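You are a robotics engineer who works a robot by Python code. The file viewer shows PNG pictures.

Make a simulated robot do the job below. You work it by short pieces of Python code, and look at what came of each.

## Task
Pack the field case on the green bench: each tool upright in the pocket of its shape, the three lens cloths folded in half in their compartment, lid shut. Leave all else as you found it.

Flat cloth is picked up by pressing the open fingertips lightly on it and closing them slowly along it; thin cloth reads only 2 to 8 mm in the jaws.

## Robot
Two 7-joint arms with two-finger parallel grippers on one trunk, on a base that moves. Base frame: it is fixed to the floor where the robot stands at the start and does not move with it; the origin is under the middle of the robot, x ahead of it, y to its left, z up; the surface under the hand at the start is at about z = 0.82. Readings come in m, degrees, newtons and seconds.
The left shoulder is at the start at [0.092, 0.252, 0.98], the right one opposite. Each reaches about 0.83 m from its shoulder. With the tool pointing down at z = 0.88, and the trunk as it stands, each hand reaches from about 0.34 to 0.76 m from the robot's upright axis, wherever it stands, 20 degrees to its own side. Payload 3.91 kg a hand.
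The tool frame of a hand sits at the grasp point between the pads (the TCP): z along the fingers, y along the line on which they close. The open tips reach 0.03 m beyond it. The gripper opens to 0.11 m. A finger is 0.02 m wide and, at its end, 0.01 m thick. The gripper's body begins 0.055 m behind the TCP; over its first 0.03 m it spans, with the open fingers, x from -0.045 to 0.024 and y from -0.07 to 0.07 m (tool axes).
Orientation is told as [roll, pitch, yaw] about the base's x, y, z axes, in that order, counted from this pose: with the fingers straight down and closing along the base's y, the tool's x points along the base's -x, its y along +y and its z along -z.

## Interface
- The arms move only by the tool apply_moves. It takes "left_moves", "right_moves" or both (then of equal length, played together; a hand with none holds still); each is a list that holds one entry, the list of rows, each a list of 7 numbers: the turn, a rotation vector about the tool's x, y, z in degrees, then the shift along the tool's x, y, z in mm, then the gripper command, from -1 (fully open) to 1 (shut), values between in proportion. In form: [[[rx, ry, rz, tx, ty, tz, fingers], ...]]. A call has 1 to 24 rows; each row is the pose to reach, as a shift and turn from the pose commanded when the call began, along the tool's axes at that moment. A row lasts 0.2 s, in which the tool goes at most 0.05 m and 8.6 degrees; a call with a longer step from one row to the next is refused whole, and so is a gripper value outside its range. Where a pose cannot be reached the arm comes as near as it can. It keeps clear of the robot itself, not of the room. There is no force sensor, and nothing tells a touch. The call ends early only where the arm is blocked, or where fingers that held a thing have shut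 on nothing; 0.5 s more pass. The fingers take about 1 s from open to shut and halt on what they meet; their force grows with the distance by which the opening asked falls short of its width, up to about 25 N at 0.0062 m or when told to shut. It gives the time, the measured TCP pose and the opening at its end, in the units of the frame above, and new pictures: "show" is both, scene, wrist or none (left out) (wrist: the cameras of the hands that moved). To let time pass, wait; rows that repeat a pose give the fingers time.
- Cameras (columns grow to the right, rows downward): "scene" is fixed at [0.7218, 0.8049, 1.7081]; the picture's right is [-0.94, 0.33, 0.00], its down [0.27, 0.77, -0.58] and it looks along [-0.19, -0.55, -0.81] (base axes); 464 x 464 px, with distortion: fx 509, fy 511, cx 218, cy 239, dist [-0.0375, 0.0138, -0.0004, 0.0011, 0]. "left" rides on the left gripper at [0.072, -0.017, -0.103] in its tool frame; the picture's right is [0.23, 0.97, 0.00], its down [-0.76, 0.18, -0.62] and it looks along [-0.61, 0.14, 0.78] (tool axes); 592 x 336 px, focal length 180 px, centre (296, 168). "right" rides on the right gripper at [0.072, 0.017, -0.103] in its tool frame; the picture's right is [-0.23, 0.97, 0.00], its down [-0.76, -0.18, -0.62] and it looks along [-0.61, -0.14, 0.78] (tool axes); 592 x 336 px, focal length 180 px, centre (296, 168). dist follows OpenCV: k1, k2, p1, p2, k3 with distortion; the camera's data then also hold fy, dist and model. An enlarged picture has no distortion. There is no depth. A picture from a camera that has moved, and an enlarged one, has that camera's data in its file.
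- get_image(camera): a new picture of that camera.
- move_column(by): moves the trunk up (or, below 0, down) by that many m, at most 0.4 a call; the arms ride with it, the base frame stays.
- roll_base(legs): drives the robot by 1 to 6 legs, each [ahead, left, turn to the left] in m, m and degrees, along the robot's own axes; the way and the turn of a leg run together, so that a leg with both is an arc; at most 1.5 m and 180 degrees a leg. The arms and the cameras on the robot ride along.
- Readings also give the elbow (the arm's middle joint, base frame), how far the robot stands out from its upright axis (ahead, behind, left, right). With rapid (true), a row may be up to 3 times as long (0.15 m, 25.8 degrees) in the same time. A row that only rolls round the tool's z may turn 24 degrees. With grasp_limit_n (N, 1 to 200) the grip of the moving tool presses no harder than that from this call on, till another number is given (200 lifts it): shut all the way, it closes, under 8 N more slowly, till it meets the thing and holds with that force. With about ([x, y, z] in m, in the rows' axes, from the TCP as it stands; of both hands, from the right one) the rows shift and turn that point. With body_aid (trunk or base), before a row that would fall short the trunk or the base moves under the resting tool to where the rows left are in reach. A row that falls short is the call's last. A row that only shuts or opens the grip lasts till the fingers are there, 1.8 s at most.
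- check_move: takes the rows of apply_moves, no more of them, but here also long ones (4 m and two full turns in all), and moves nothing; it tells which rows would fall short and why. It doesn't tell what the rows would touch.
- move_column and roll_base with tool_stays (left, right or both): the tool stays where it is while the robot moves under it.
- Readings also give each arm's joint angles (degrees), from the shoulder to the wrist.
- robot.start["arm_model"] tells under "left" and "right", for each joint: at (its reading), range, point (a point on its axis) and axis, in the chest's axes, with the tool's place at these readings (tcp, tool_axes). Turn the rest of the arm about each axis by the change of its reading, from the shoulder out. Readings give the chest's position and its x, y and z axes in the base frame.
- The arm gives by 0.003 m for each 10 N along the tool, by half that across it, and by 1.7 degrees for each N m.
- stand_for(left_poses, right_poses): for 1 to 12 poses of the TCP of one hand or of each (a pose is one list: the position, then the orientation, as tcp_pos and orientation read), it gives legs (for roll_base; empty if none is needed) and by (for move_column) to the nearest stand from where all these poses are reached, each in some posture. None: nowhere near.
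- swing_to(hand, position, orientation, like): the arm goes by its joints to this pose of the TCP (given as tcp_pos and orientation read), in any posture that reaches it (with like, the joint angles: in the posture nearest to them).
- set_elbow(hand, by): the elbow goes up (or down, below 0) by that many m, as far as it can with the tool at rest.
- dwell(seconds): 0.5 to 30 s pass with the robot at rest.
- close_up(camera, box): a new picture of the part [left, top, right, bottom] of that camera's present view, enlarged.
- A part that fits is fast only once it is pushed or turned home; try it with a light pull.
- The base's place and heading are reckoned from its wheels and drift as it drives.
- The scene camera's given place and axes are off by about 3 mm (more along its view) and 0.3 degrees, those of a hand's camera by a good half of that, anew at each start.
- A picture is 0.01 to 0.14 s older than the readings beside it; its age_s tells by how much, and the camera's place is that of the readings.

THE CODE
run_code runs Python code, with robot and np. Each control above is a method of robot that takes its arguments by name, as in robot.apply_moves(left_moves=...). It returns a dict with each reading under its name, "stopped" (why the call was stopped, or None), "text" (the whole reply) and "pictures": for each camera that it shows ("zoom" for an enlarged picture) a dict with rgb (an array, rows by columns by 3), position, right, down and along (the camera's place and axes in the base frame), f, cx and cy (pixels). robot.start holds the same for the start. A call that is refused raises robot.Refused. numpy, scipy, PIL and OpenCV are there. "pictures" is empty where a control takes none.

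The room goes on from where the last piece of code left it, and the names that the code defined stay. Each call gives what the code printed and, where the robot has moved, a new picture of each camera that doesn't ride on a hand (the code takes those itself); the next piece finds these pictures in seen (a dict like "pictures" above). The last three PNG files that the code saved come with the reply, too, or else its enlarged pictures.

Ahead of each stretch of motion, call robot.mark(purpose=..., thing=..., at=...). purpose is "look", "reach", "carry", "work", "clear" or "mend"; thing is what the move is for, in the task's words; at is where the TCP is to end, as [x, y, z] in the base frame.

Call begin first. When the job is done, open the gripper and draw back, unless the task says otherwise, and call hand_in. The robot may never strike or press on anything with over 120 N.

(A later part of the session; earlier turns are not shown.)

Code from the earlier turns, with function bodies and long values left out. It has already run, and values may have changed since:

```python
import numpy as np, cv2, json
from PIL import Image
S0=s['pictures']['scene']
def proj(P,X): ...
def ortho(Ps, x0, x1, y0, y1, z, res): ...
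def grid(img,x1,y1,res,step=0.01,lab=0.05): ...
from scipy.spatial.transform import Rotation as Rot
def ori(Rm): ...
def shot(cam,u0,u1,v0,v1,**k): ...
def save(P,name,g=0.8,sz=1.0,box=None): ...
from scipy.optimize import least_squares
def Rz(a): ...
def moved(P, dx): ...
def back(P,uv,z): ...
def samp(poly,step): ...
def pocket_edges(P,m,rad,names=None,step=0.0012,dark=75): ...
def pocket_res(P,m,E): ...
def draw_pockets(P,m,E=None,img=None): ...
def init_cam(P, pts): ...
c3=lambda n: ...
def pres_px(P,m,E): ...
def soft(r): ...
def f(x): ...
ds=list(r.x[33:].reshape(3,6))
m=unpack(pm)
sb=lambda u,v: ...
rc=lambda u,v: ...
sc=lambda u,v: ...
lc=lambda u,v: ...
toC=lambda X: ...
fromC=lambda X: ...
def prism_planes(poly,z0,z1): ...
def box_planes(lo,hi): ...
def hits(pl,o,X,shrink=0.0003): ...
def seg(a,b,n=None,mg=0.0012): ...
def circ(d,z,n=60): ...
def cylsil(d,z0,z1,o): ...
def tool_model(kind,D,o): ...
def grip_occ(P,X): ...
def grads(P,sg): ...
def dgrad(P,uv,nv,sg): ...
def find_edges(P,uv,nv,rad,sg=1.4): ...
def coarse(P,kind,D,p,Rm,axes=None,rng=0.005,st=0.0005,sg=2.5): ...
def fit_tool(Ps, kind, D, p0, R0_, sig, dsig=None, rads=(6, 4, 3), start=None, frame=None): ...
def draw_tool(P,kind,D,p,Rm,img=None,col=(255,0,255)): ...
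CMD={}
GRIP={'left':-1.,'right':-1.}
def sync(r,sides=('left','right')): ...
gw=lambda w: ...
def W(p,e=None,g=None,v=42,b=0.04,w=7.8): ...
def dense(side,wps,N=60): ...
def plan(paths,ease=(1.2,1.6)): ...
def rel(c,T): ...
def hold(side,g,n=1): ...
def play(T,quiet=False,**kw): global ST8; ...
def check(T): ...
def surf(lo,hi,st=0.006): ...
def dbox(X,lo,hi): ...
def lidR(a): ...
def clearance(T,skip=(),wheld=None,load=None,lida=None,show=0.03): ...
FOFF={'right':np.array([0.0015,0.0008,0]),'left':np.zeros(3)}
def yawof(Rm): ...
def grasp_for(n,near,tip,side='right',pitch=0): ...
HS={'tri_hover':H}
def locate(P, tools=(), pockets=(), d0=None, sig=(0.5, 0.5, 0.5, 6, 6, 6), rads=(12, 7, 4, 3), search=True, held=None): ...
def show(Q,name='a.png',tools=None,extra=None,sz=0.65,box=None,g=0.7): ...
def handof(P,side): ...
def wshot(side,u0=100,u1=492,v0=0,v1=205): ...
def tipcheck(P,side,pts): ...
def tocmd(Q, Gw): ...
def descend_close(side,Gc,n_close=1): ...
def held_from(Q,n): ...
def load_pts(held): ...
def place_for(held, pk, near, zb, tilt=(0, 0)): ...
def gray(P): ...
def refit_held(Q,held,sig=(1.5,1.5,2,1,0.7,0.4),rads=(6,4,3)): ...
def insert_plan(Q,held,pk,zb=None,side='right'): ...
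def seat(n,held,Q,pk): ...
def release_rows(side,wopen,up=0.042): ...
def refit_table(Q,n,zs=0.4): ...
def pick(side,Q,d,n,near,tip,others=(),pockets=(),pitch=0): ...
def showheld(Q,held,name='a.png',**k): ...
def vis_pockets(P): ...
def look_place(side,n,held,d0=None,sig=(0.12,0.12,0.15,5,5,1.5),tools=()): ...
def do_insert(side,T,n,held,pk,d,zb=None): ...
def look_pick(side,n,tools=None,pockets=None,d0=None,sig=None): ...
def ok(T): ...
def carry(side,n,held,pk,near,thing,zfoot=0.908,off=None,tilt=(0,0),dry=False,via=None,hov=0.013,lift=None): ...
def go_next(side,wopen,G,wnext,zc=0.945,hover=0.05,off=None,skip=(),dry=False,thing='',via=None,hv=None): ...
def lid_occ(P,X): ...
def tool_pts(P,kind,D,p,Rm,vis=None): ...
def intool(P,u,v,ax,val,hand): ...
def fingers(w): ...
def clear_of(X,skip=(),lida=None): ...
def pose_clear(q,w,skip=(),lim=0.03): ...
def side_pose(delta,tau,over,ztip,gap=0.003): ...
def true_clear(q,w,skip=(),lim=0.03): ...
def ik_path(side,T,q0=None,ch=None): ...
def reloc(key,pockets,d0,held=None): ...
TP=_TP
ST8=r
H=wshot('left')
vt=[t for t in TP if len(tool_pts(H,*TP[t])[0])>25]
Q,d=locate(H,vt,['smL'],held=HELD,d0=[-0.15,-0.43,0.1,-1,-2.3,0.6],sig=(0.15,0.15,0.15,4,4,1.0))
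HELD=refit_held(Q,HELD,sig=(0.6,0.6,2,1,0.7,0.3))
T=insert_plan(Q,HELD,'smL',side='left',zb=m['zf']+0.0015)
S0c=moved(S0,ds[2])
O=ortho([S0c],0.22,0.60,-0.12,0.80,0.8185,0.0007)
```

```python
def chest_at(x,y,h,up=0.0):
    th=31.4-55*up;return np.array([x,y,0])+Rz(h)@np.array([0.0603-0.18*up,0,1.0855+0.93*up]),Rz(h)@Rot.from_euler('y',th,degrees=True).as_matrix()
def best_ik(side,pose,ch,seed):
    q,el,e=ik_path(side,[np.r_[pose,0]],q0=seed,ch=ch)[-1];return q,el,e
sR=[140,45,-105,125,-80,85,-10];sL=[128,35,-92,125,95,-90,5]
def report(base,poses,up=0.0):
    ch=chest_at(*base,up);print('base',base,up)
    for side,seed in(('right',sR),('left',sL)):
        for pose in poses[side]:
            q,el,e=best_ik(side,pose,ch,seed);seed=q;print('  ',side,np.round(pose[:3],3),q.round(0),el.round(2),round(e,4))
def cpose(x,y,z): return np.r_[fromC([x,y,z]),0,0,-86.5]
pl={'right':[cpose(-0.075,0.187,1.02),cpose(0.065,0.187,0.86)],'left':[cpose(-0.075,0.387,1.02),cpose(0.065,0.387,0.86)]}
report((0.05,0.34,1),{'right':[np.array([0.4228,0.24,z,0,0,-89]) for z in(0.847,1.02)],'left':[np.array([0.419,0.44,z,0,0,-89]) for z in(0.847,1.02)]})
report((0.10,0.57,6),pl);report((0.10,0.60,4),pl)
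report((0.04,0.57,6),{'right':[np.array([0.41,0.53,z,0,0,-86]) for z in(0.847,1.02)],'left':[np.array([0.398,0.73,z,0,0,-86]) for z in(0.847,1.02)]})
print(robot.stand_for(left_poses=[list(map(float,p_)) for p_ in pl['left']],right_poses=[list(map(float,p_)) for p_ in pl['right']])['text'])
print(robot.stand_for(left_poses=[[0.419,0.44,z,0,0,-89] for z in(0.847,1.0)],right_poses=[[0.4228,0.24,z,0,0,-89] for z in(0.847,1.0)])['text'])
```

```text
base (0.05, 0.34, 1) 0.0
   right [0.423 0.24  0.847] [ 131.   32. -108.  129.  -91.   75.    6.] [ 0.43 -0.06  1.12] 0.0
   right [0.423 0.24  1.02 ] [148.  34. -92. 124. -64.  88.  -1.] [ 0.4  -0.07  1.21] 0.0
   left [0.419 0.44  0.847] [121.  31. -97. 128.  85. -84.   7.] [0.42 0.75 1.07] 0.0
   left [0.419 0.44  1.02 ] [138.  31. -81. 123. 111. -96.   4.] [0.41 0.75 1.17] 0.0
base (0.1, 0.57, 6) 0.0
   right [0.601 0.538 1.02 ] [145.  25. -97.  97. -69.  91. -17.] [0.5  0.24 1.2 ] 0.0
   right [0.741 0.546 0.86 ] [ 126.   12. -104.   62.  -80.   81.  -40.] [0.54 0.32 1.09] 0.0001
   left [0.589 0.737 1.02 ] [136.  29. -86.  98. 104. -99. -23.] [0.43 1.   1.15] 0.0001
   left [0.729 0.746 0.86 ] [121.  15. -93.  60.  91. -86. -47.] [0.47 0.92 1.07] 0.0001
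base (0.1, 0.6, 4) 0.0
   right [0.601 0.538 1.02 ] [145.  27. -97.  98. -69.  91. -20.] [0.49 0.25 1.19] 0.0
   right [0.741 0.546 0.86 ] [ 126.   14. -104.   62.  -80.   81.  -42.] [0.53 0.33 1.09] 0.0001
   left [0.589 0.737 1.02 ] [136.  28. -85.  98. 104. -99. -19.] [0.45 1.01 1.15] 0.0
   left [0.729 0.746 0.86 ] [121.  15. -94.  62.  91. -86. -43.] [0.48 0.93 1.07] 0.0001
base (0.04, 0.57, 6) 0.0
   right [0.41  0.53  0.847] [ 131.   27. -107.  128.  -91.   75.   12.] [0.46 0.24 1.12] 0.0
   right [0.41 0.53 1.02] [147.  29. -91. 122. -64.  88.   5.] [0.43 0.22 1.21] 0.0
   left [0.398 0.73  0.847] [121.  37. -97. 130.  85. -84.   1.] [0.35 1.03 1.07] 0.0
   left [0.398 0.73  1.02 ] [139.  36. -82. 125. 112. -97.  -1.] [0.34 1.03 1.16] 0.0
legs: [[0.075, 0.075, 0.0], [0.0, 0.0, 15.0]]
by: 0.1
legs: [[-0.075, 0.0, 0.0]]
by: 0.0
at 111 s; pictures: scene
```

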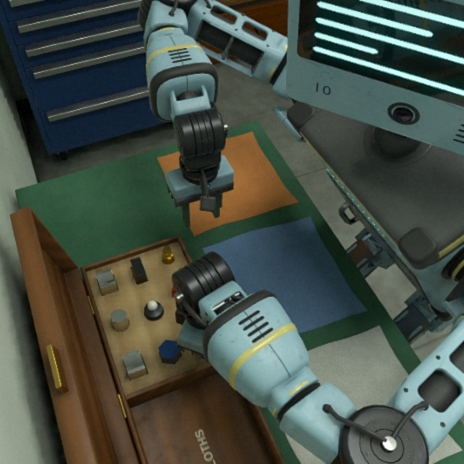

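```python
def base_now(): return np.array(ST8['robot x, y, heading'],float)
def ride(pose,b0,b1):
    # where a hand pose ends up when the base goes from b0 to b1
    dh=b1[2]-b0[2];return np.r_[Rz(dh)@(pose[:3]-[b0[0],b0[1],0])+[b1[0],b1[1],0],pose[3],pose[4],pose[5]+dh]
def leg_to(b1):
    b0=base_now();dh=b1[2]-b0[2];v=Rz(-(b0[2]+dh/2))[:2,:2]@(np.array(b1[:2])-b0[:2]);k=1 if abs(dh)<1e-3 else np.radians(dh)/2/np.sin(np.radians(dh)/2)
    return [float(v[0]*k),float(v[1]*k),float(dh)]
def roll(b1):
    global ST8
    b0=base_now();r=robot.roll_base(legs=[leg_to(b1)]);ST8=r;b=base_now();print('base',b,'stopped',r['stopped'],'t',r['time'])
    for sd_ in CMD:
        pr=ride(CMD[sd_],b0,b);me=np.r_[r[sd_+'_tcp_pos'],r[sd_+'_orientation']];print(sd_,me,'pred-meas',((pr-me)*[1e3,1e3,1e3,1,1,1]).round(1),'w',r[sd_+'_grip_width']);CMD[sd_]=pr
    if r['stopped']: print(r['text'])
    return r
B1=np.array([0.055,0.34,1.0]);WP=0.046
pin={'right':np.array([0.4228,0.240]),'left':np.array([0.419,0.440])};psi=-89.0
OFFH={'right':np.array([0.002,-0.001,-0.001]),'left':np.array([0.0,-0.002,0.001])}
tg={sd_:ride(np.r_[np.r_[pin[sd_],0.915]-OFFH[sd_],0,0,psi],B1,base_now()) for sd_ in pin};print(tg)
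c=CMD['left'].copy();cr=CMD['right'].copy();g0=GRIP['left'];GRIP['left']=gw(0.028)
T=plan({'left':[W(c[:3]+[0,0,0.03],v=30,b=0.008),W(np.r_[c[:2],0.948],g=gw(0.028),b=0.02),W(tg['left'][:3]+[0.02,0,0.02],tg['left'][3:],gw(WP),b=0.02),W(tg['left'][:3])],
        'right':[W(cr[:3]+(tg['right'][:3]-cr[:3])*0.1),W(cr[:3]+(tg['right'][:3]-cr[:3])*0.2),W(cr[:3]+(tg['right'][:3]-cr[:3])*0.85,tg['right'][3:],gw(WP)),W(tg['right'][:3])]},ease=(1.0,1.5))
T['left']=np.vstack([np.r_[c,gw(0.028)],T['left']]);T['right']=np.vstack([np.r_[cr,GRIP['right']],T['right']]);GRIP['left']=g0
clearance(T);ok(T)
robot.mark(purpose='reach',thing='blue lens cloth',at=[0.421,0.34,0.848])
play(T);roll(B1)
HL=wshot('left',0,592);HR=wshot('right',0,592);save(HL,'a.png',sz=0.45);save(HR,'b.png',sz=0.45)
```

```text
{'right': array([  0.5268,   0.2954,   0.916 ,   0.    ,   0.    , -82.6   ]), 'left': array([  0.5026,   0.4949,   0.914 ,   0.    ,   0.    , -82.6   ])}
left 10 rows; clearance mm {'insert': np.float64(1.1), 'br2': np.float64(2.3), 'case': np.float64(4.8), 'K1': np.float64(19.5), 'hex': np.float64(25.1)}
right 10 rows; clearance mm {}
every row is in reach
t=113.6 left rows=10 pos=[0.5025, 0.4952, 0.9139] ori=[-0.2, -0.1, -82.5] w=0.0458 err=[-0.1  0.3 -0.1 -0.1  0.2  0.1] q=[124.5, 32.4, -87.3, 129.3, 94.9, -91.6, 7.1]
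t=113.6 right rows=10 pos=[0.5261, 0.2951, 0.9154] ori=[0.2, -0.1, -82.7] w=0.0456 err=[-0.7 -0.3 -0.6 -0.1 -0.2 -0.1] q=[145.0, 31.8, -107.8, 130.7, -77.8, 73.7, 4.1]
base [0.057  0.3379 1.1   ] stopped None t 115.0
left [  0.4158   0.4424   0.9143   0.1      0.     -88.6   ] pred-meas [ 5.  -1.9 -0.3 -0.1  0.  -0.3] w 0.0458
right [  0.4181   0.2418   0.9159   0.2      0.     -88.8   ] pred-meas [ 4.9 -2.3  0.1 -0.2  0.  -0.1] w 0.0456
at 115 s; pictures: scene, a.png, b.png
```

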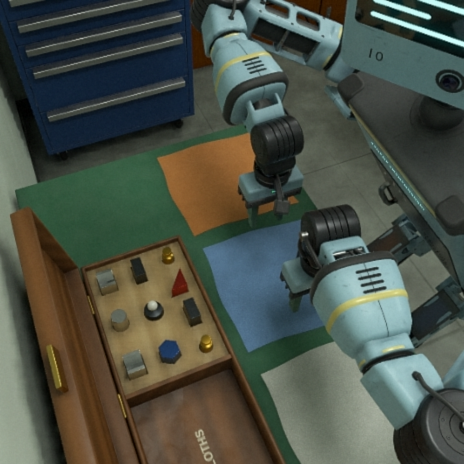

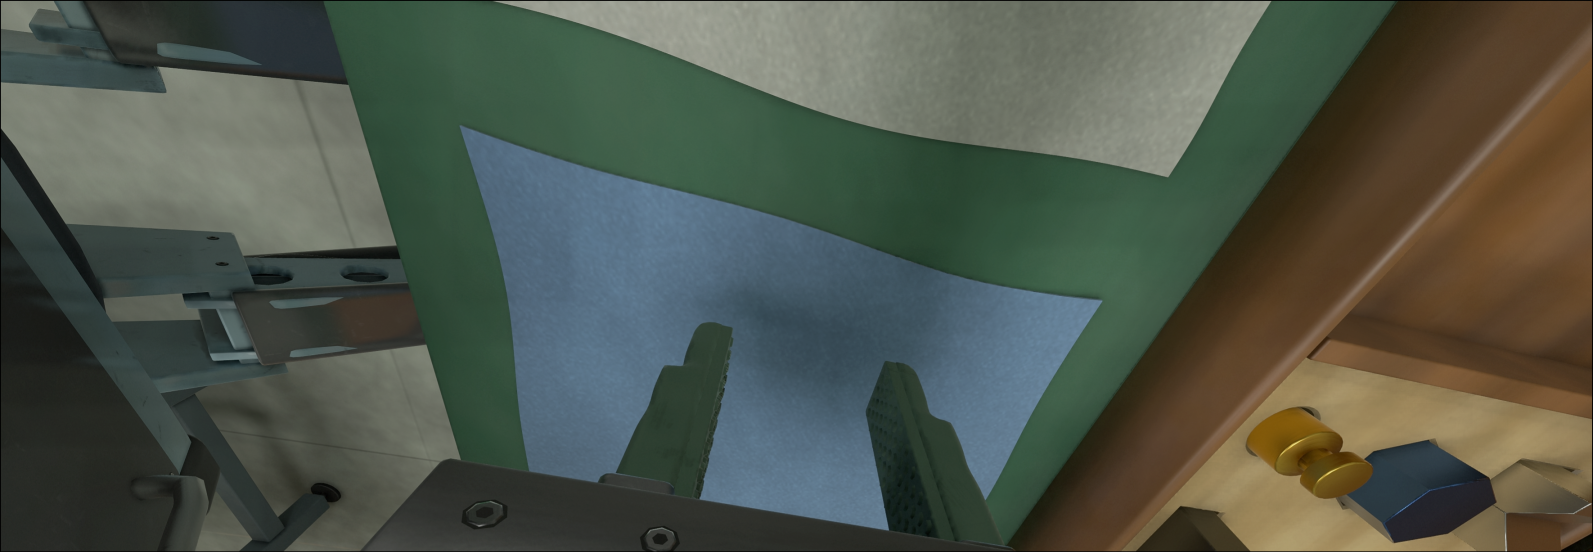

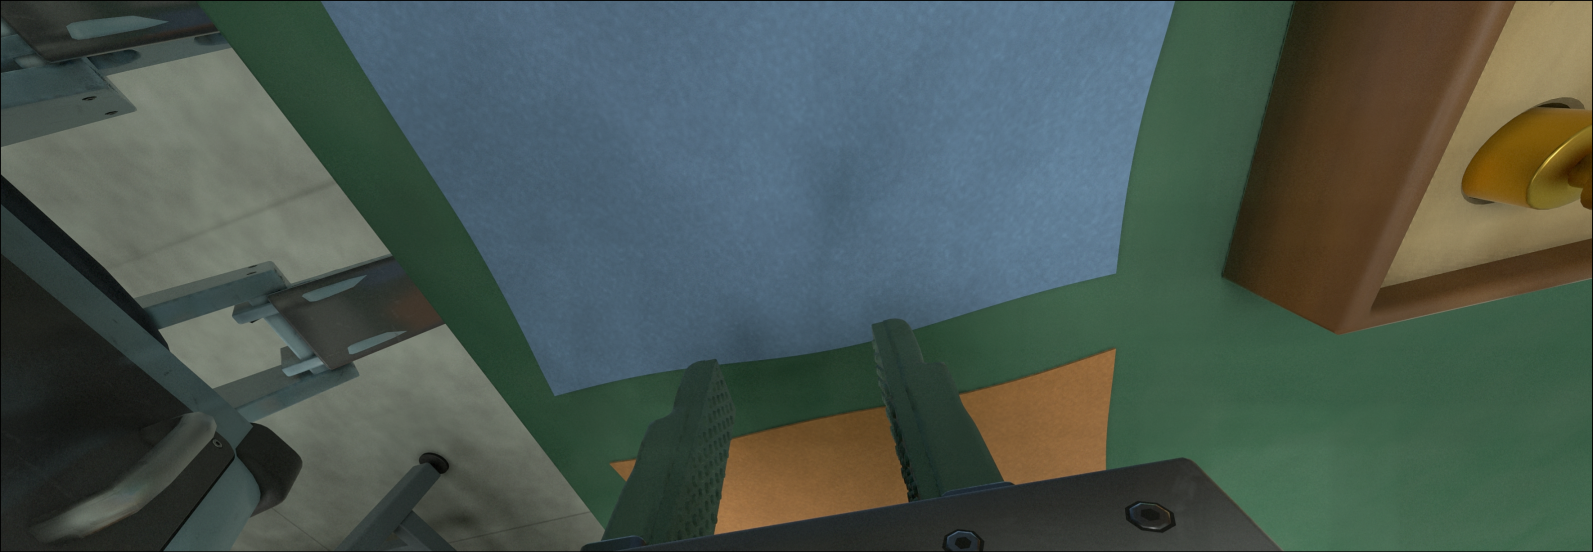

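```python
def refine_corner(P,u,v,r=14):
    g=cv2.cvtColor(P['rgb'],cv2.COLOR_RGB2GRAY);c=cv2.cornerSubPix(cv2.GaussianBlur(g,(0,0),1.2),np.array([[[u,v]]],np.float32),(r,r),(-1,-1),(3,40,0.01))[0,0]+0.5
    return c if np.hypot(c[0]-u,c[1]-v)<8 else np.array([u,v])
def loc_pts(P,pts,sc=1.0,d0=(0,0,0,0,0,0),sig=(0.12,0.12,1,12,12,1.5),ref=True):
    X=np.array([p_[0] for p_ in pts],float);U=np.array([refine_corner(P,p_[1]/sc,p_[2]/sc) if ref else [p_[1]/sc,p_[2]/sc] for p_ in pts]);d0=np.array(d0,float)
    r=least_squares(lambda d:np.r_[(proj(moved(P,d),X)-U).ravel()/4,(d-d0)/sig],d0);Q=moved(P,r.x);Q['hand']=(*handof(Q,P['side']),P['hand'][2])
    print(P['side'],'corr',r.x.round(2),'res px',(r.fun[:-6]*4).round(1),'hand',Q['hand'][0],ori(Q['hand'][1]).round(2),'told',P['hand'][0]);return Q,r.x
ZC=0.8185
CN=dict(bFL=[0.5424,0.4713,ZC],wFR=[0.5365,0.517,ZC],bFR=[0.549,0.2215,ZC],oFL=[0.5555,0.185,ZC],bNL=[0.290,0.4678,ZC],bNR=[0.296,0.217,ZC],oNL=[0.3035,0.172,ZC],oFR=[0.571,-0.067,ZC],oNR=[0.3185,-0.078,ZC],wNR=[0.284,0.5025,ZC],wNL=[0.266,0.752,ZC])
DR=[0.15,-0.33,-0.05,2,-1,-0.8];DL=[-0.15,-0.4,0.15,-0.5,-2,0.4]
QL_,dL=loc_pts(HL,[(CN['bNL'],460,125),(CN['bFL'],1103,299),(CN['wFR'],1168,178)],0.45,DL)
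QR_,dR=loc_pts(HR,[(CN['bNR'],555,396),(CN['bFR'],1116,273),(CN['oFL'],1116,349),(CN['oNL'],610,463)],0.45,DR)
print(ST8['left_tcp_pos'],ST8['right_tcp_pos'])
O=ortho([QL_],0.26,0.58,0.17,0.55,ZC,0.0005);O2=ortho([QR_],0.26,0.58,0.13,0.51,ZC,0.0005)
Image.fromarray(np.hstack([grid(O,0.58,0.55,0.0005),grid(O2,0.58,0.51,0.0005)])).save('a.png')
```

```text
left corr [-0.14 -0.4   0.54 -1.14 -0.24 -0.02] res px [ 0.2  0.3 -1.3 -1.4  0.9  0.6] hand [0.4163 0.4415 0.9153] [  0.44  -0.32 -88.14] told [0.416  0.4418 0.915 ]
right corr [ 0.15 -0.33 -0.11  1.24 -1.5  -1.08] res px [-1.3 -0.6 -0.2 -1.4 -0.5  1.8  2.3  0.2] hand [0.4194 0.2406 0.9145] [  0.57  -0.06 -88.93] told [0.4177 0.2418 0.9159]
[0.4158, 0.4424, 0.9143] [0.4181, 0.2418, 0.9159]
at 115 s; pictures: a.png
```

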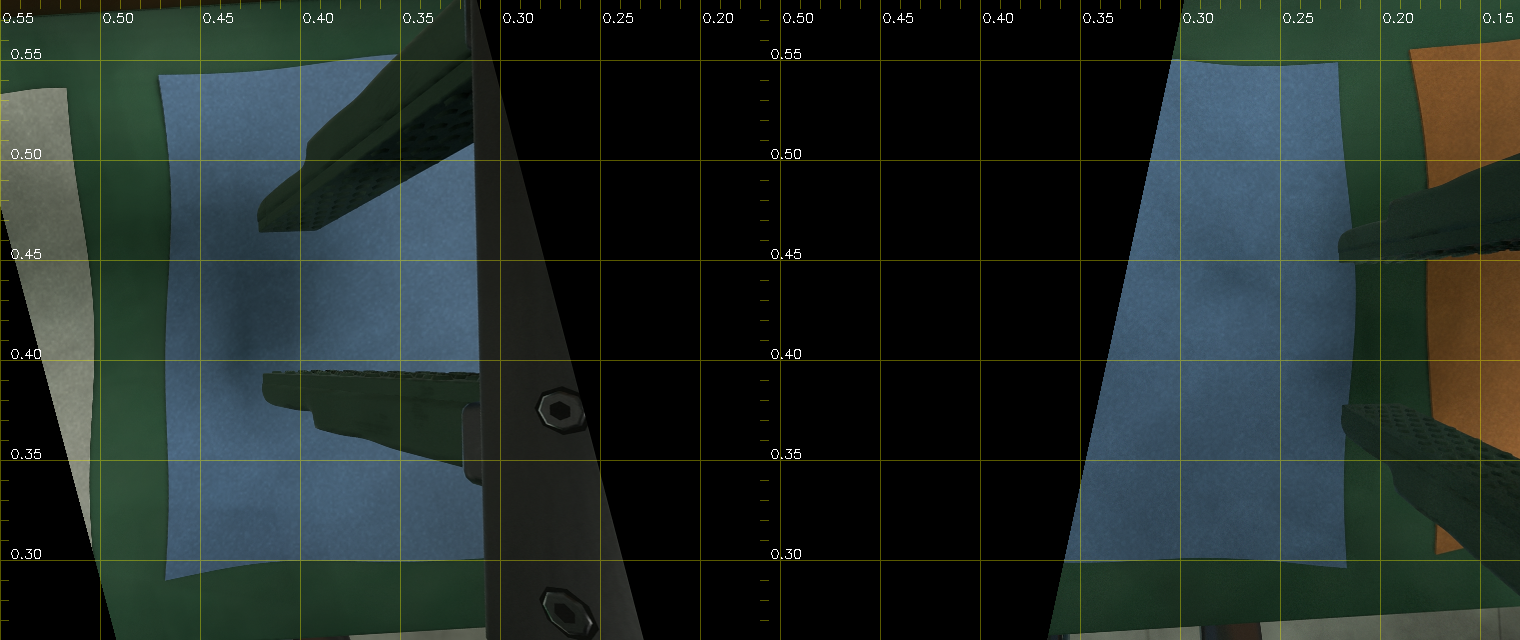

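```python
def resync(HH):
    for sd_,P in HH.items():
        CMD[sd_]=np.r_[(P['hand'][0]+np.array(ST8[sd_+'_tcp_pos']))/2,0,0,(ori(P['hand'][1])[2]+ST8[sd_+'_orientation'][2])/2];P['cmd']=CMD[sd_].copy()
resync({'left':HL,'right':HR});QS={'left':QL_,'right':QR_}
def offs(QS): return {sd_:Q['hand'][0]+Q['hand'][1]@FOFF[sd_]-CMD[sd_][:3] for sd_,Q in QS.items()}
OF=offs(QS);print(OF)
pin={'right':np.array([0.4232,0.240]),'left':np.array([0.4198,0.440])}
def touch_plan(pin,OF,z,psi):
    return plan({sd_:[W(np.r_[pin[sd_],z+0.012]-OF[sd_],[0,0,psi],v=25,b=0.004),W(np.r_[pin[sd_],z]-OF[sd_],v=6)] for sd_ in pin},ease=(0.8,1.0))
T=touch_plan(pin,OF,0.8468,-89);ok(T);play(T)
HL2=wshot('left',0,592);HR2=wshot('right',0,592)
Qa,_=loc_pts(HL2,[(CN['bNL'],*proj(moved(HL2,dL),CN['bNL'])[0]),(CN['bFL'],*proj(moved(HL2,dL),CN['bFL'])[0])],1,dL)
Qb,_=loc_pts(HR2,[(CN['bNR'],*proj(moved(HR2,dR),CN['bNR'])[0]),(CN['bFR'],*proj(moved(HR2,dR),CN['bFR'])[0])],1,dR)
save(HL2,'a.png',sz=0.45);save(HR2,'b.png',sz=0.45)
```

```text
{'left': array([ 0.002 , -0.0003,  0.0007]), 'right': array([ 0.0023, -0.0002, -0.0014])}
every row is in reach
t=116.3 right rows=5 pos=[0.4214, 0.2402, 0.8503] ori=[0.1, -0.1, -88.8] w=0.0456 err=[ 0.5  0.   2.1 -0.1 -0.1  0.2] q=[138.1, 29.9, -114.1, 129.9, -88.6, 69.1, 6.7]
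t=116.3 left rows=5 pos=[0.4179, 0.4404, 0.8495] ori=[0.1, 0.1, -89.2] w=0.0458 err=[ 0.1  0.1  3.4  0.1 -0.1 -0.2] q=[117.6, 31.8, -93.1, 128.5, 84.2, -88.1, 6.4]
left corr [-0.14 -0.39  0.68 -0.98 -0.23 -0.45] res px [ 0.2 -0.  -0.2 -0.3] hand [0.4189 0.4396 0.8499] [  0.45  -0.22 -88.59] told [0.4183 0.4399 0.85  ]
right corr [ 0.15 -0.33 -0.12  1.49 -1.03 -1.16] res px [ 0.  -0.1 -0.  -0. ] hand [0.4229 0.2393 0.8488] [  0.44  -0.12 -88.9 ] told [0.421  0.24   0.8502]
at 116 s; pictures: scene, a.png, b.png
```

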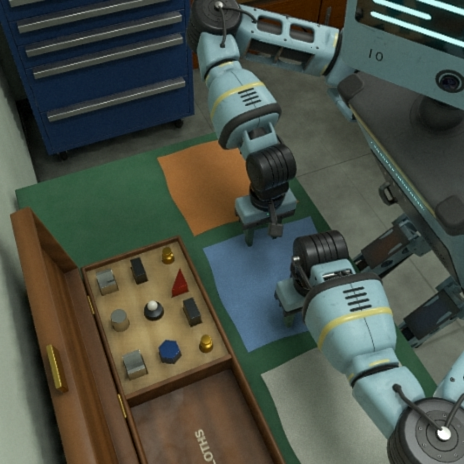

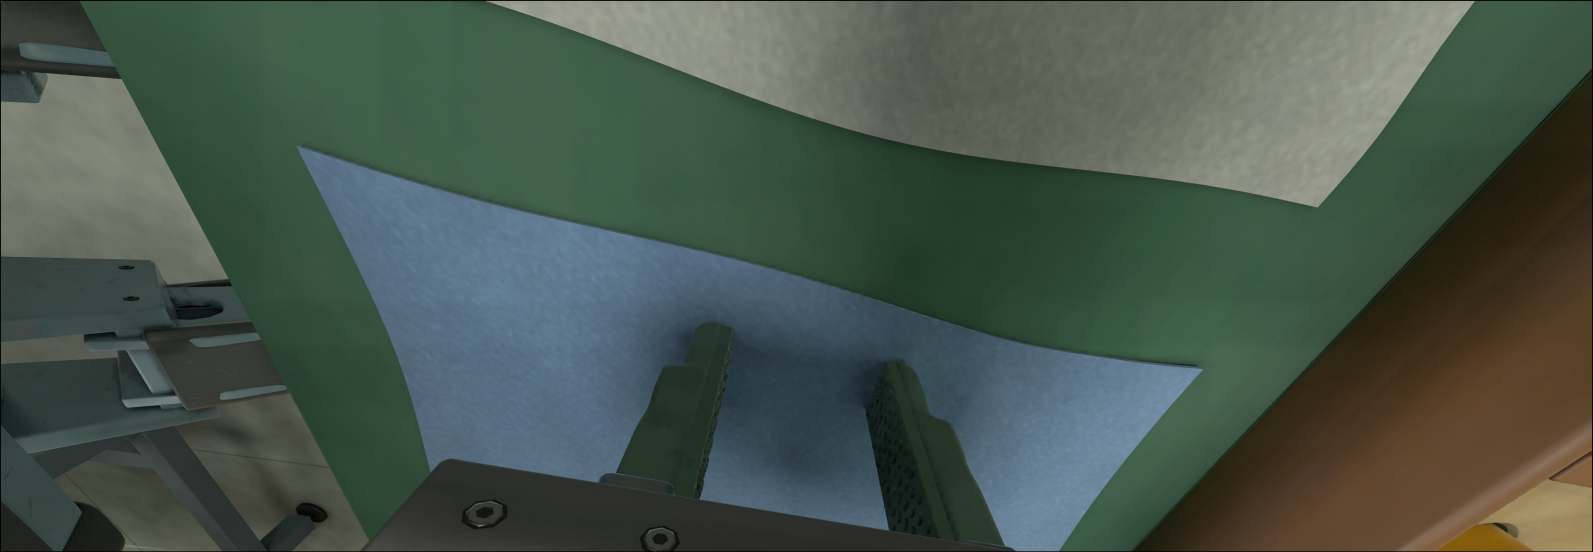

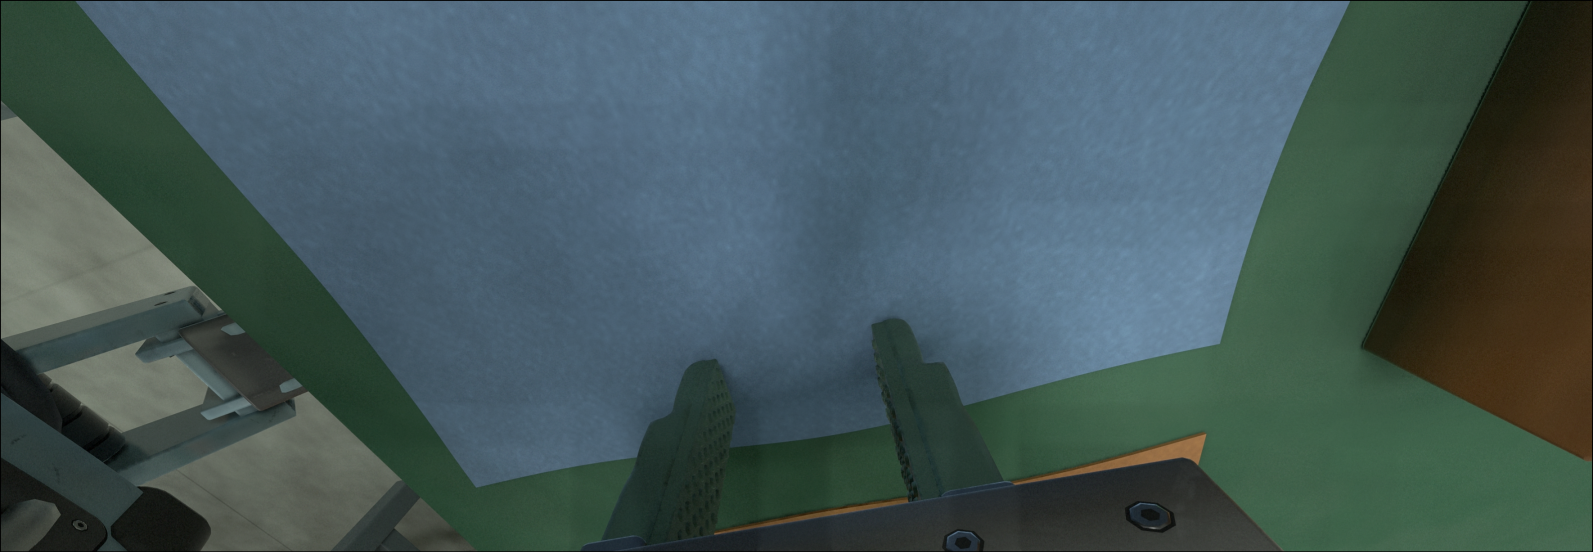

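```python
def pinch(dz,ws):
    T={}
    for sd_ in dz:
        c=CMD[sd_]+[0,0,dz[sd_],0,0,0];T[sd_]=np.array([np.r_[c,gw(w)] for w in ws])
    return T
robot.mark(purpose='reach',thing='blue lens cloth',at=[0.421,0.34,0.849])
play(pinch({'left':0.0017,'right':0.001},[0.042,0.037,0.032,0.027,0.022,0.017,0.012,0.006,0,0]))
HL2=wshot('left',0,592);HR2=wshot('right',0,592);save(HL2,'a.png',sz=0.45);save(HR2,'b.png',sz=0.45)
```

```text
t=119.8 left rows=10 pos=[0.4174, 0.4399, 0.8495] ori=[0.3, 0.1, -89.1] w=0.0023 err=[-0.4 -0.4  1.7  0.1 -0.3 -0.1] q=[117.5, 31.7, -93.0, 128.8, 84.0, -88.2, 6.9]
t=119.8 right rows=10 pos=[0.4218, 0.2409, 0.8508] ori=[0.5, 0.3, -89.0] w=0.0026 err=[ 0.9  0.7  1.6  0.3 -0.5 -0. ] q=[138.1, 30.3, -113.9, 130.2, -89.1, 68.9, 7.1]
at 120 s; pictures: scene, a.png, b.png
```

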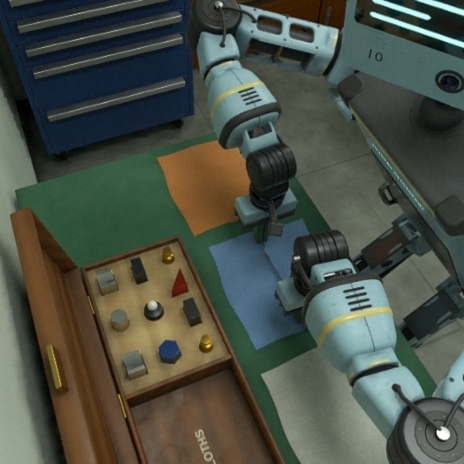

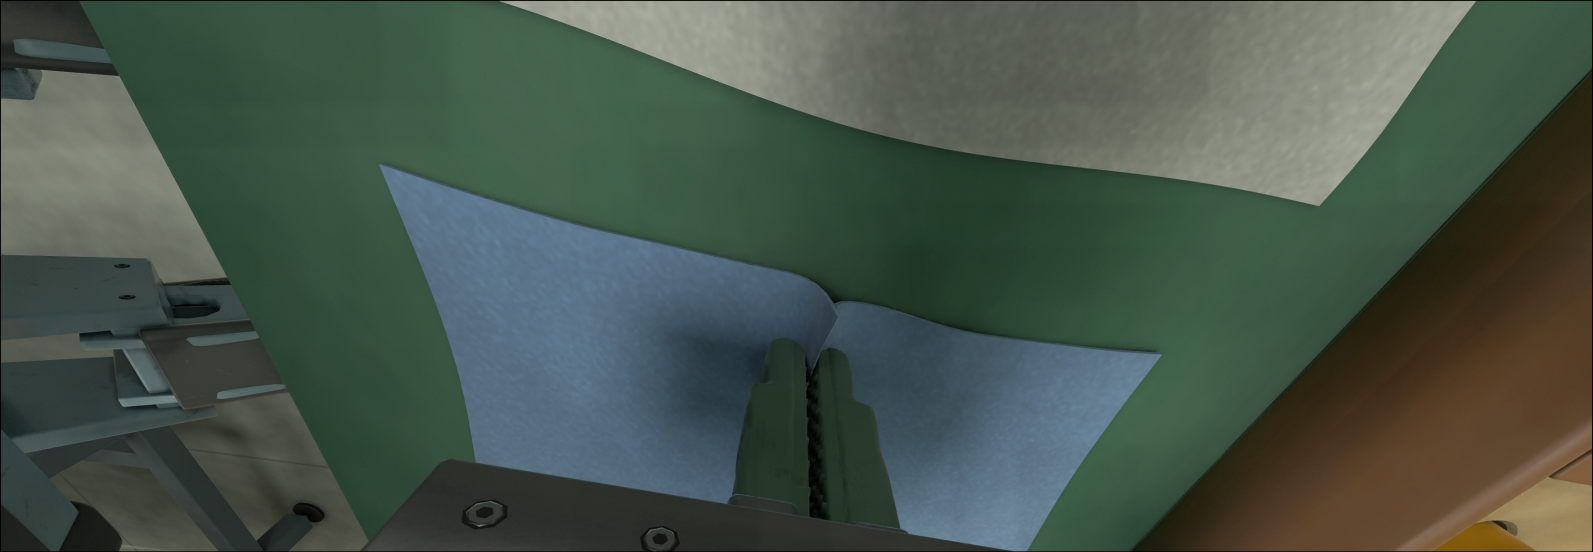

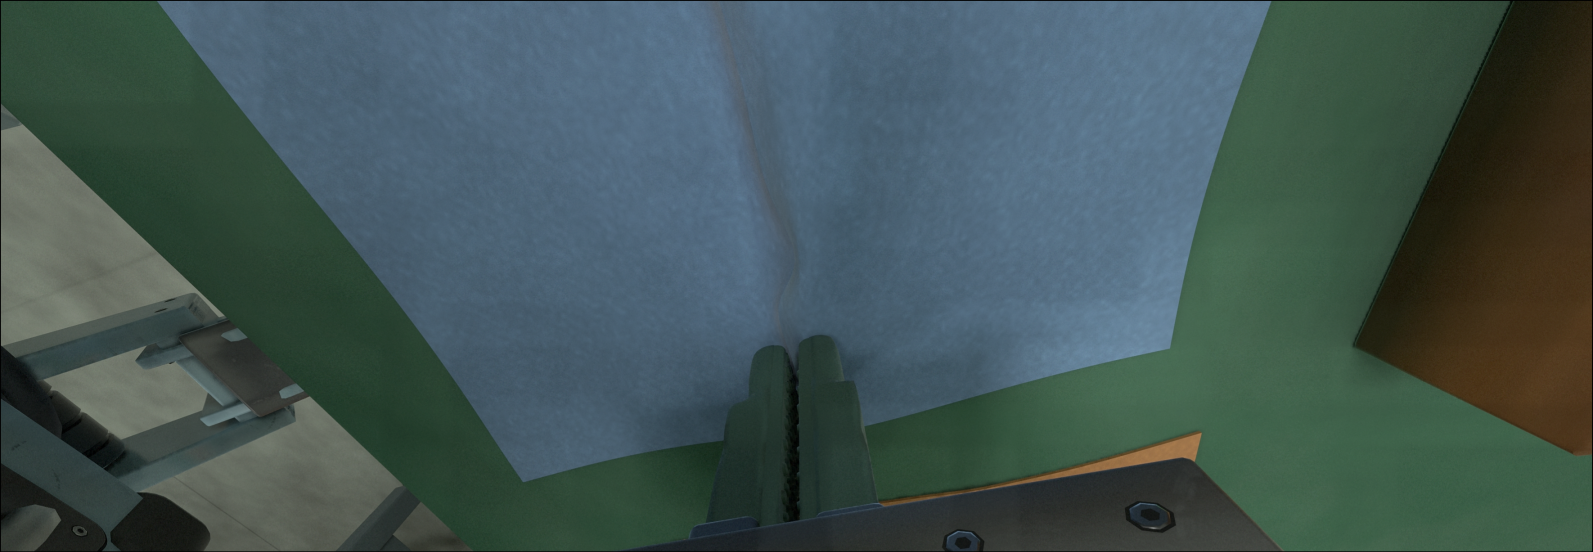

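```python
print(back(moved(HL2,dL),np.array([[379,163],[1162,353]])/0.45,ZC),back(moved(HR2,dR),np.array([[523,481],[1171,348]])/0.45,ZC))
def both(fn,**k):
    return plan({sd_:fn(sd_,CMD[sd_].copy(),1 if sd_=='left' else -1) for sd_ in('left','right')},**k)
T=both(lambda sd_,c,sg:[W(c[:3]+[0,-sg*0.001,0.10],v=25,b=0.03),W(c[:3]+[0.02,-sg*0.001,0.175],v=25)],ease=(1.5,2.0));ok(T)
robot.mark(purpose='work',thing='blue lens cloth',at=[0.441,0.34,1.023])
play(T)
def sshot(u0,u1,v0,v1): return moved(shot('scene',u0,u1,v0,v1,w=156,h=156),ds[2])
save(sshot(170,380,150,360),'c.png',g=0.7,sz=1.3)
HL2=wshot('left',100,492);HR2=wshot('right',100,492);save(HL2,'a.png',sz=0.5);save(HR2,'b.png',sz=0.5)
```

```text
[[0.307  0.4681 0.8185]
 [0.5261 0.4717 0.8185]] [[0.3154 0.2169 0.8185]
 [0.5366 0.2219 0.8185]]
every row is in reach
t=122.0 left rows=9 pos=[0.4384, 0.4394, 1.0223] ori=[0.2, 0.2, -89.0] w=0.0023 err=[ 0.6  0.1 -0.5  0.2 -0.2 -0. ] q=[134.7, 30.2, -78.2, 119.6, 109.0, -100.1, 2.0]
t=122.0 right rows=9 pos=[0.441, 0.2413, 1.0245] ori=[0.2, 0.1, -88.9] w=0.0025 err=[ 0.1  0.1  0.3  0.1 -0.2  0.1] q=[150.8, 33.4, -95.5, 120.9, -63.6, 87.0, -4.2]
at 123 s; pictures: scene, c.png, a.png, b.png
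```

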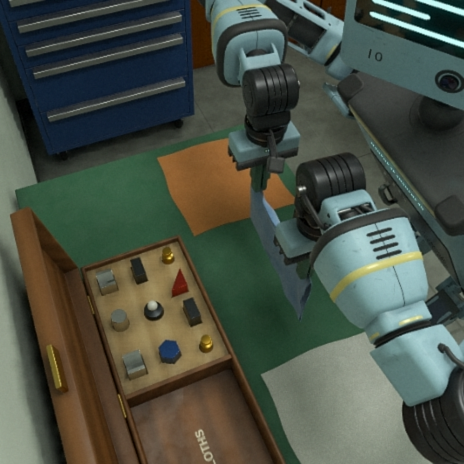

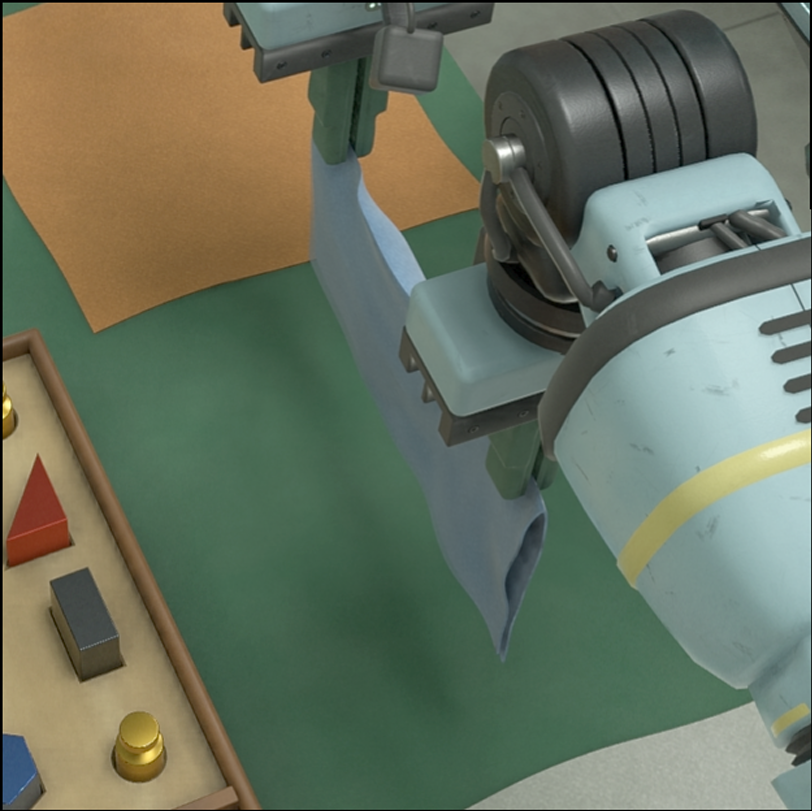

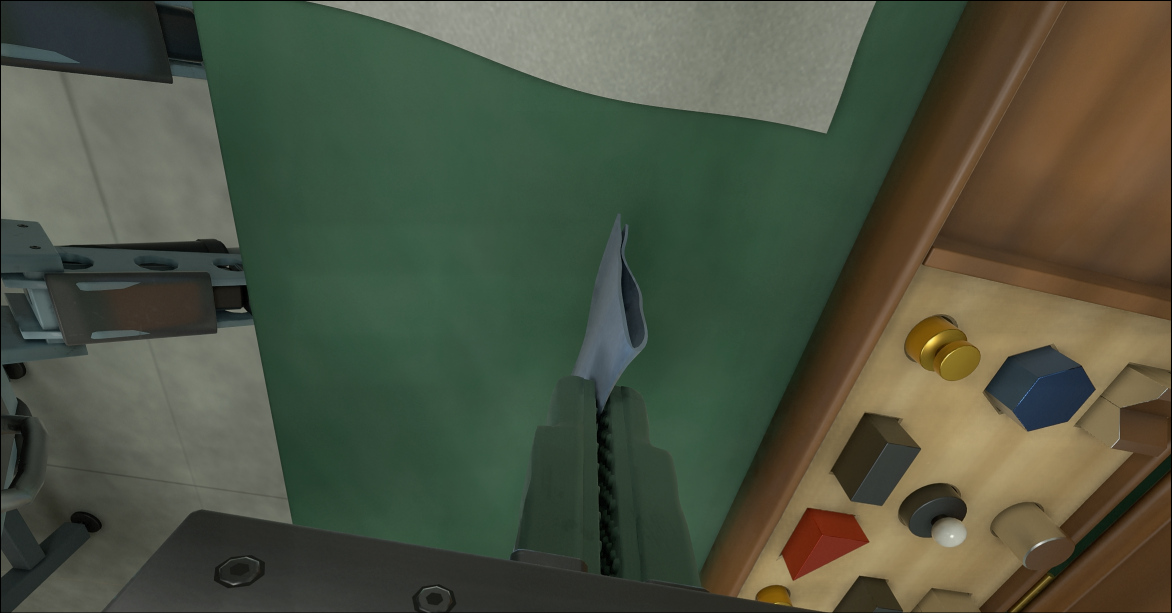

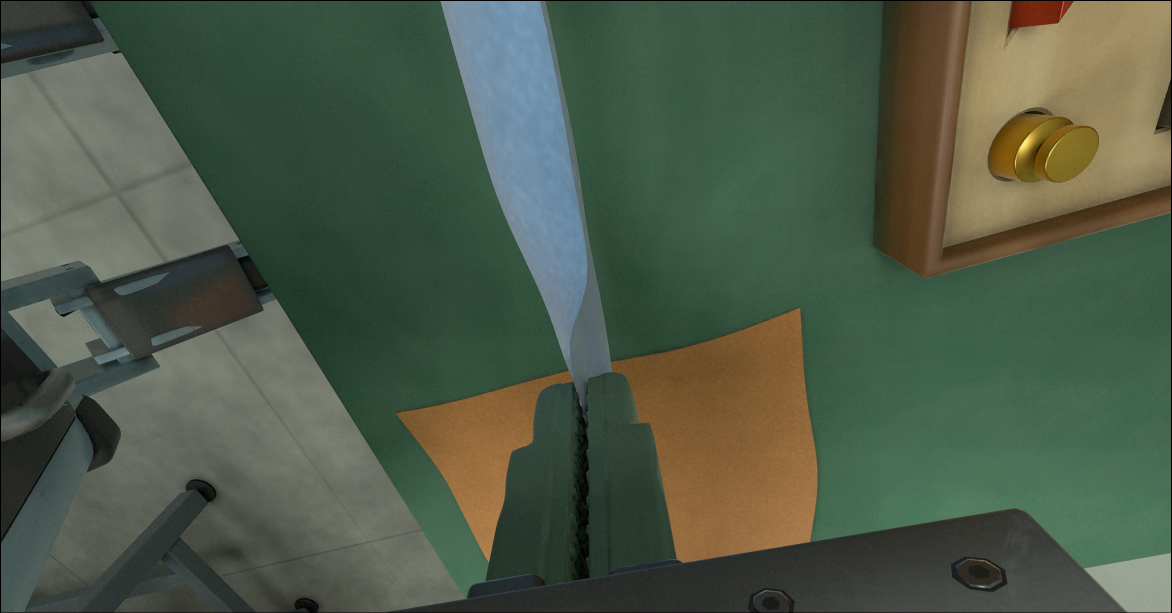

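```python
robot.mark(purpose='carry',thing='blue lens cloth',at=[0.70,0.643,0.862])
B2=np.array([0.095,0.575,4.5]);roll(B2)
HL=wshot('left',0,592);HR=wshot('right',0,592);resync({'left':HL,'right':HR})
save(HL,'a.png',sz=0.45);save(HR,'b.png',sz=0.45)
```

```text
base [0.0831 0.5092 3.6   ] stopped stopped in leg 1: the robot was blocked (the scanner: something stands in the base's way); the commanded pose is now the measured one t 129.1
left [  0.462    0.6303   1.0225   0.1     -0.1    -86.4   ] pred-meas [-2.6 -3.1  0.3 -0.1  0.1 -0.1] w 0.0023
right [  0.4744   0.4323   1.0239   0.2      0.1    -86.4   ] pred-meas [-3.2 -2.9  0.3 -0.2 -0.1 -0.1] w 0.0025
time: 129.1
left_tcp_pos: [0.462, 0.6303, 1.0225]
left_orientation: [0.1, -0.1, -86.4]
left_grip_width: 0.0023
left_joint angles: [134.5, 30.3, -78.1, 119.7, 109.1, -99.9, 2.0]
left_elbow: [0.4251, 0.9309, 1.1491]
right_tcp_pos: [0.4744, 0.4323, 1.0239]
right_orientation: [0.2, 0.1, -86.4]
right_grip_width: 0.0025
right_joint angles: [150.8, 33.4, -95.5, 121.0, -63.7, 86.9, -4.1]
right_elbow: [0.4441, 0.1249, 1.2171]
trunk travel left (down, up): [-0.338, 0.176]
robot x, y, heading: [0.0831, 0.5092, 3.6]
stands out: [0.45, 0.31, 0.46, 0.47]
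chest position: [0.1424, 0.5161, 1.0853]
chest axes: [[0.851, 0.0564, -0.522], [-0.0662, 0.9978, 0.0], [0.5209, 0.0345, 0.8529]]
stopped in leg 1: the robot was blocked (the scanner: something stands in the base's way); the commanded pose is now the measured one
at 129 s; pictures: scene, a.png, b.png
```

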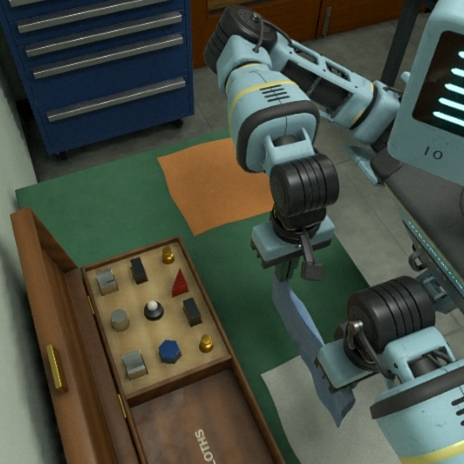

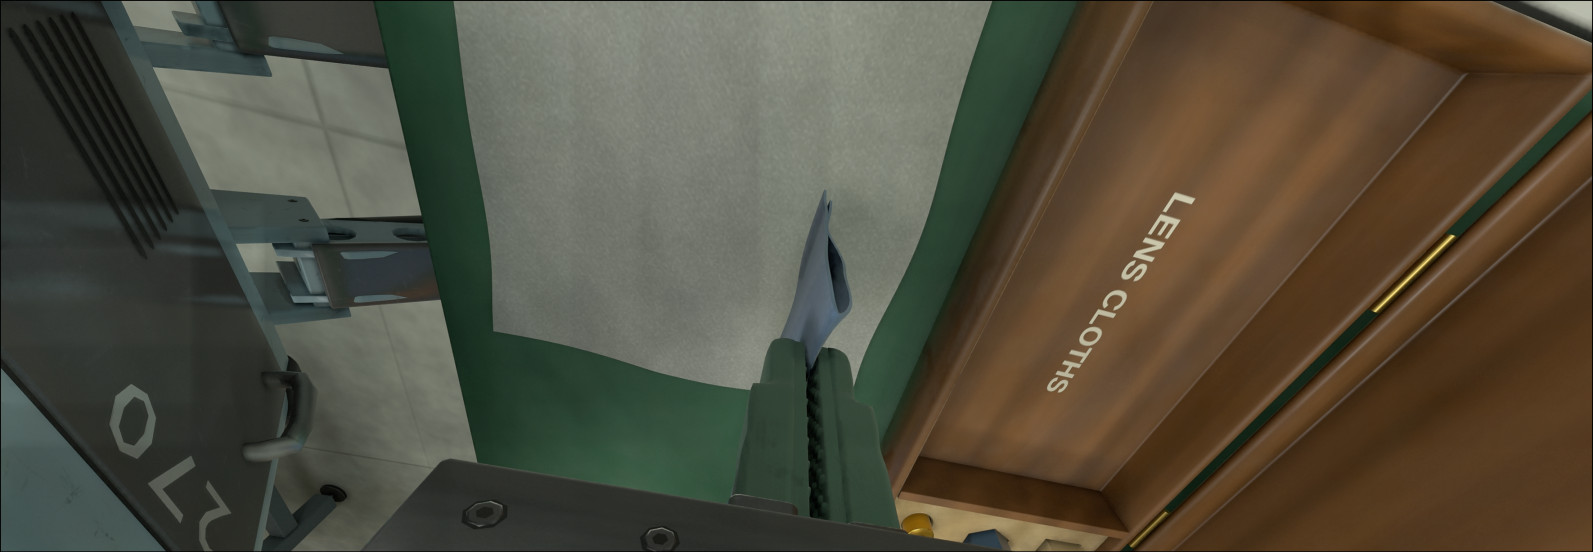

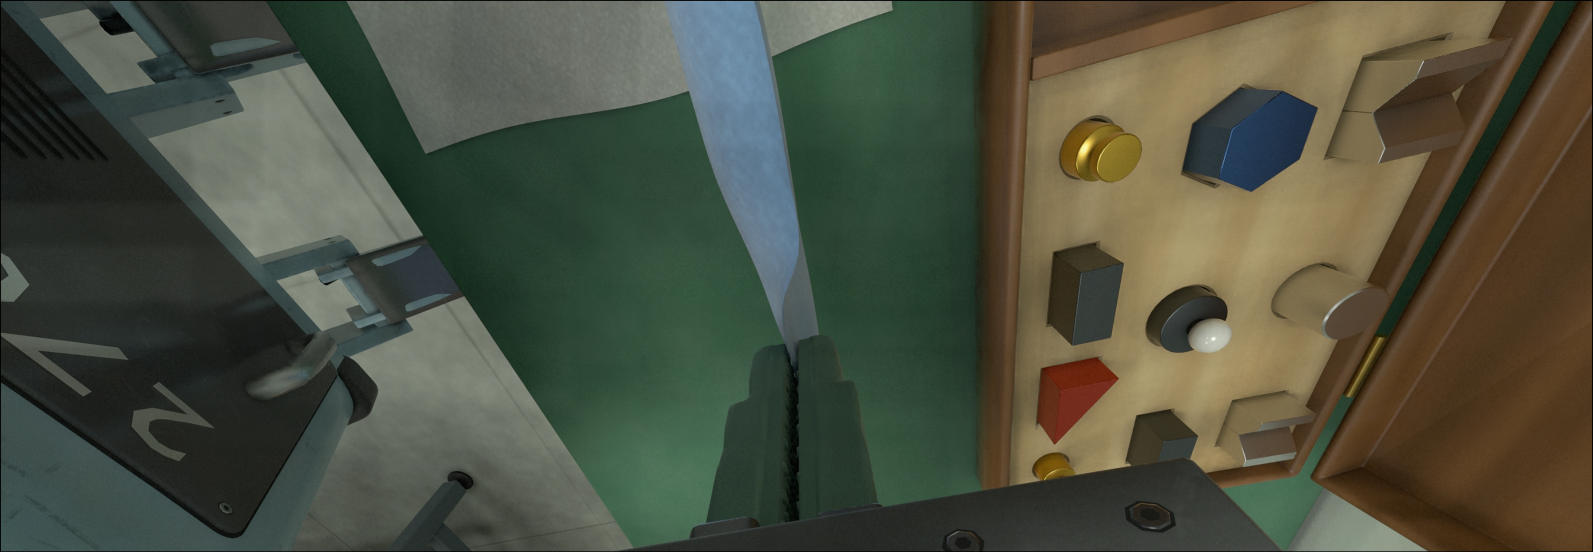

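```python
QR_,dR=locate(HR,['br2','hex','K1','ball','tri','V2'],[],d0=DR,sig=(0.12,0.12,0.6,12,12,1.5));QR_['cmd']=CMD['right'].copy()
def draw_case(P,im=None,lida=None):
    im=(P['rgb'] if im is None else im).copy()
    def ln(a,b,col=(0,255,255)):
        X=fromC(np.linspace(a,b,40));k=(X-P['position'])@P['along']>0.03
        if k.sum()>1: cv2.polylines(im,[np.round((proj(P,X[k])-0.5)*16).astype(np.int32)],False,col,2,cv2.LINE_AA,4)
    for z in(0.8265,0.871):
        cs=[[-0.094,0.142,z],[0.094,0.142,z],[0.094,0.432,z],[-0.094,0.432,z]]
        for i in range(4): ln(cs[i],cs[(i+1)%4])
    return im
dL0=np.array(DL)+(dR-np.array(DR))*[0,0,1,1,1,0]
QL_,dL=loc_pts(HL,[(fromC([0.094,0.432,0.8265]),1466,73),(fromC([0.094,0.142,0.8265]),1103,490),(CN['wNR'],493,331),(fromC([-0.094,0.142,0.8265]),921,457)],0.45,dL0,ref=False)
save(draw_case(QL_),'a.png',sz=0.45);show(QR_,'b.png',sz=0.45)
QS={'left':QL_,'right':QR_};OF=offs(QS);print(OF)
for x in(0.04,0.05,0.06,0.07):
    TT_={sd_:np.array([np.r_[cpose(xx,y,z)-np.r_[OF[sd_],0,0,0],1] for xx,z in((-0.075,1.022),(-0.075,0.97),(0,0.9),(x,0.862))]) for sd_,y in(('right',0.188),('left',0.386))}
    print(x,[ik_path(sd_,t)[-1][0].round(0) for sd_,t in TT_.items()]);check(TT_)
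```

```text
cam corr [ 0.09 -0.41 -0.43  0.57 -0.32 -1.39] sd [0.07 0.07 0.03 0.28 0.37 0.36] tcp world-told mm [ 0.8 -0.1 -1.6] {'br2': (152, 0.96), 'hex': (109, 1.53), 'K1': (82, 0.54), 'ball': (105, 0.9), 'tri': (68, 0.97), 'V2': (120, 0.51)} {}
left corr [  0.09  -0.68   0.49 -10.23  -3.13   1.11] res px [ 11.2   3.8   7.    0.5  16.7   5.4 -44.6 -11.9] hand [0.454  0.627  1.0244] [  0.8   -0.27 -85.99] told [0.4624 0.6297 1.0231]
{'left': array([-0.0066, -0.0026,  0.0016]), 'right': array([ 0.0012,  0.0009, -0.0016])}
0.04 [array([ 126.,   -1., -106.,   49.,  -76.,   81.,  -41.]), array([118.,  26., -88.,  66.,  87., -89., -50.])]
every row is in reach
0.05 [array([ 125.,   -3., -105.,   44.,  -76.,   82.,  -44.]), array([118.,  24., -88.,  63.,  87., -89., -52.])]
every row is in reach
0.06 [array([ 124.,   -5., -105.,   38.,  -76.,   83.,  -48.]), array([118.,  22., -88.,  58.,  87., -89., -54.])]
every row is in reach
0.07 [array([ 123.,   -9., -105.,   30.,  -76.,   84.,  -52.]), array([118.,  20., -88.,  54.,  87., -89., -57.])]
every row is in reach
at 129 s; pictures: scene, a.png, b.png
```

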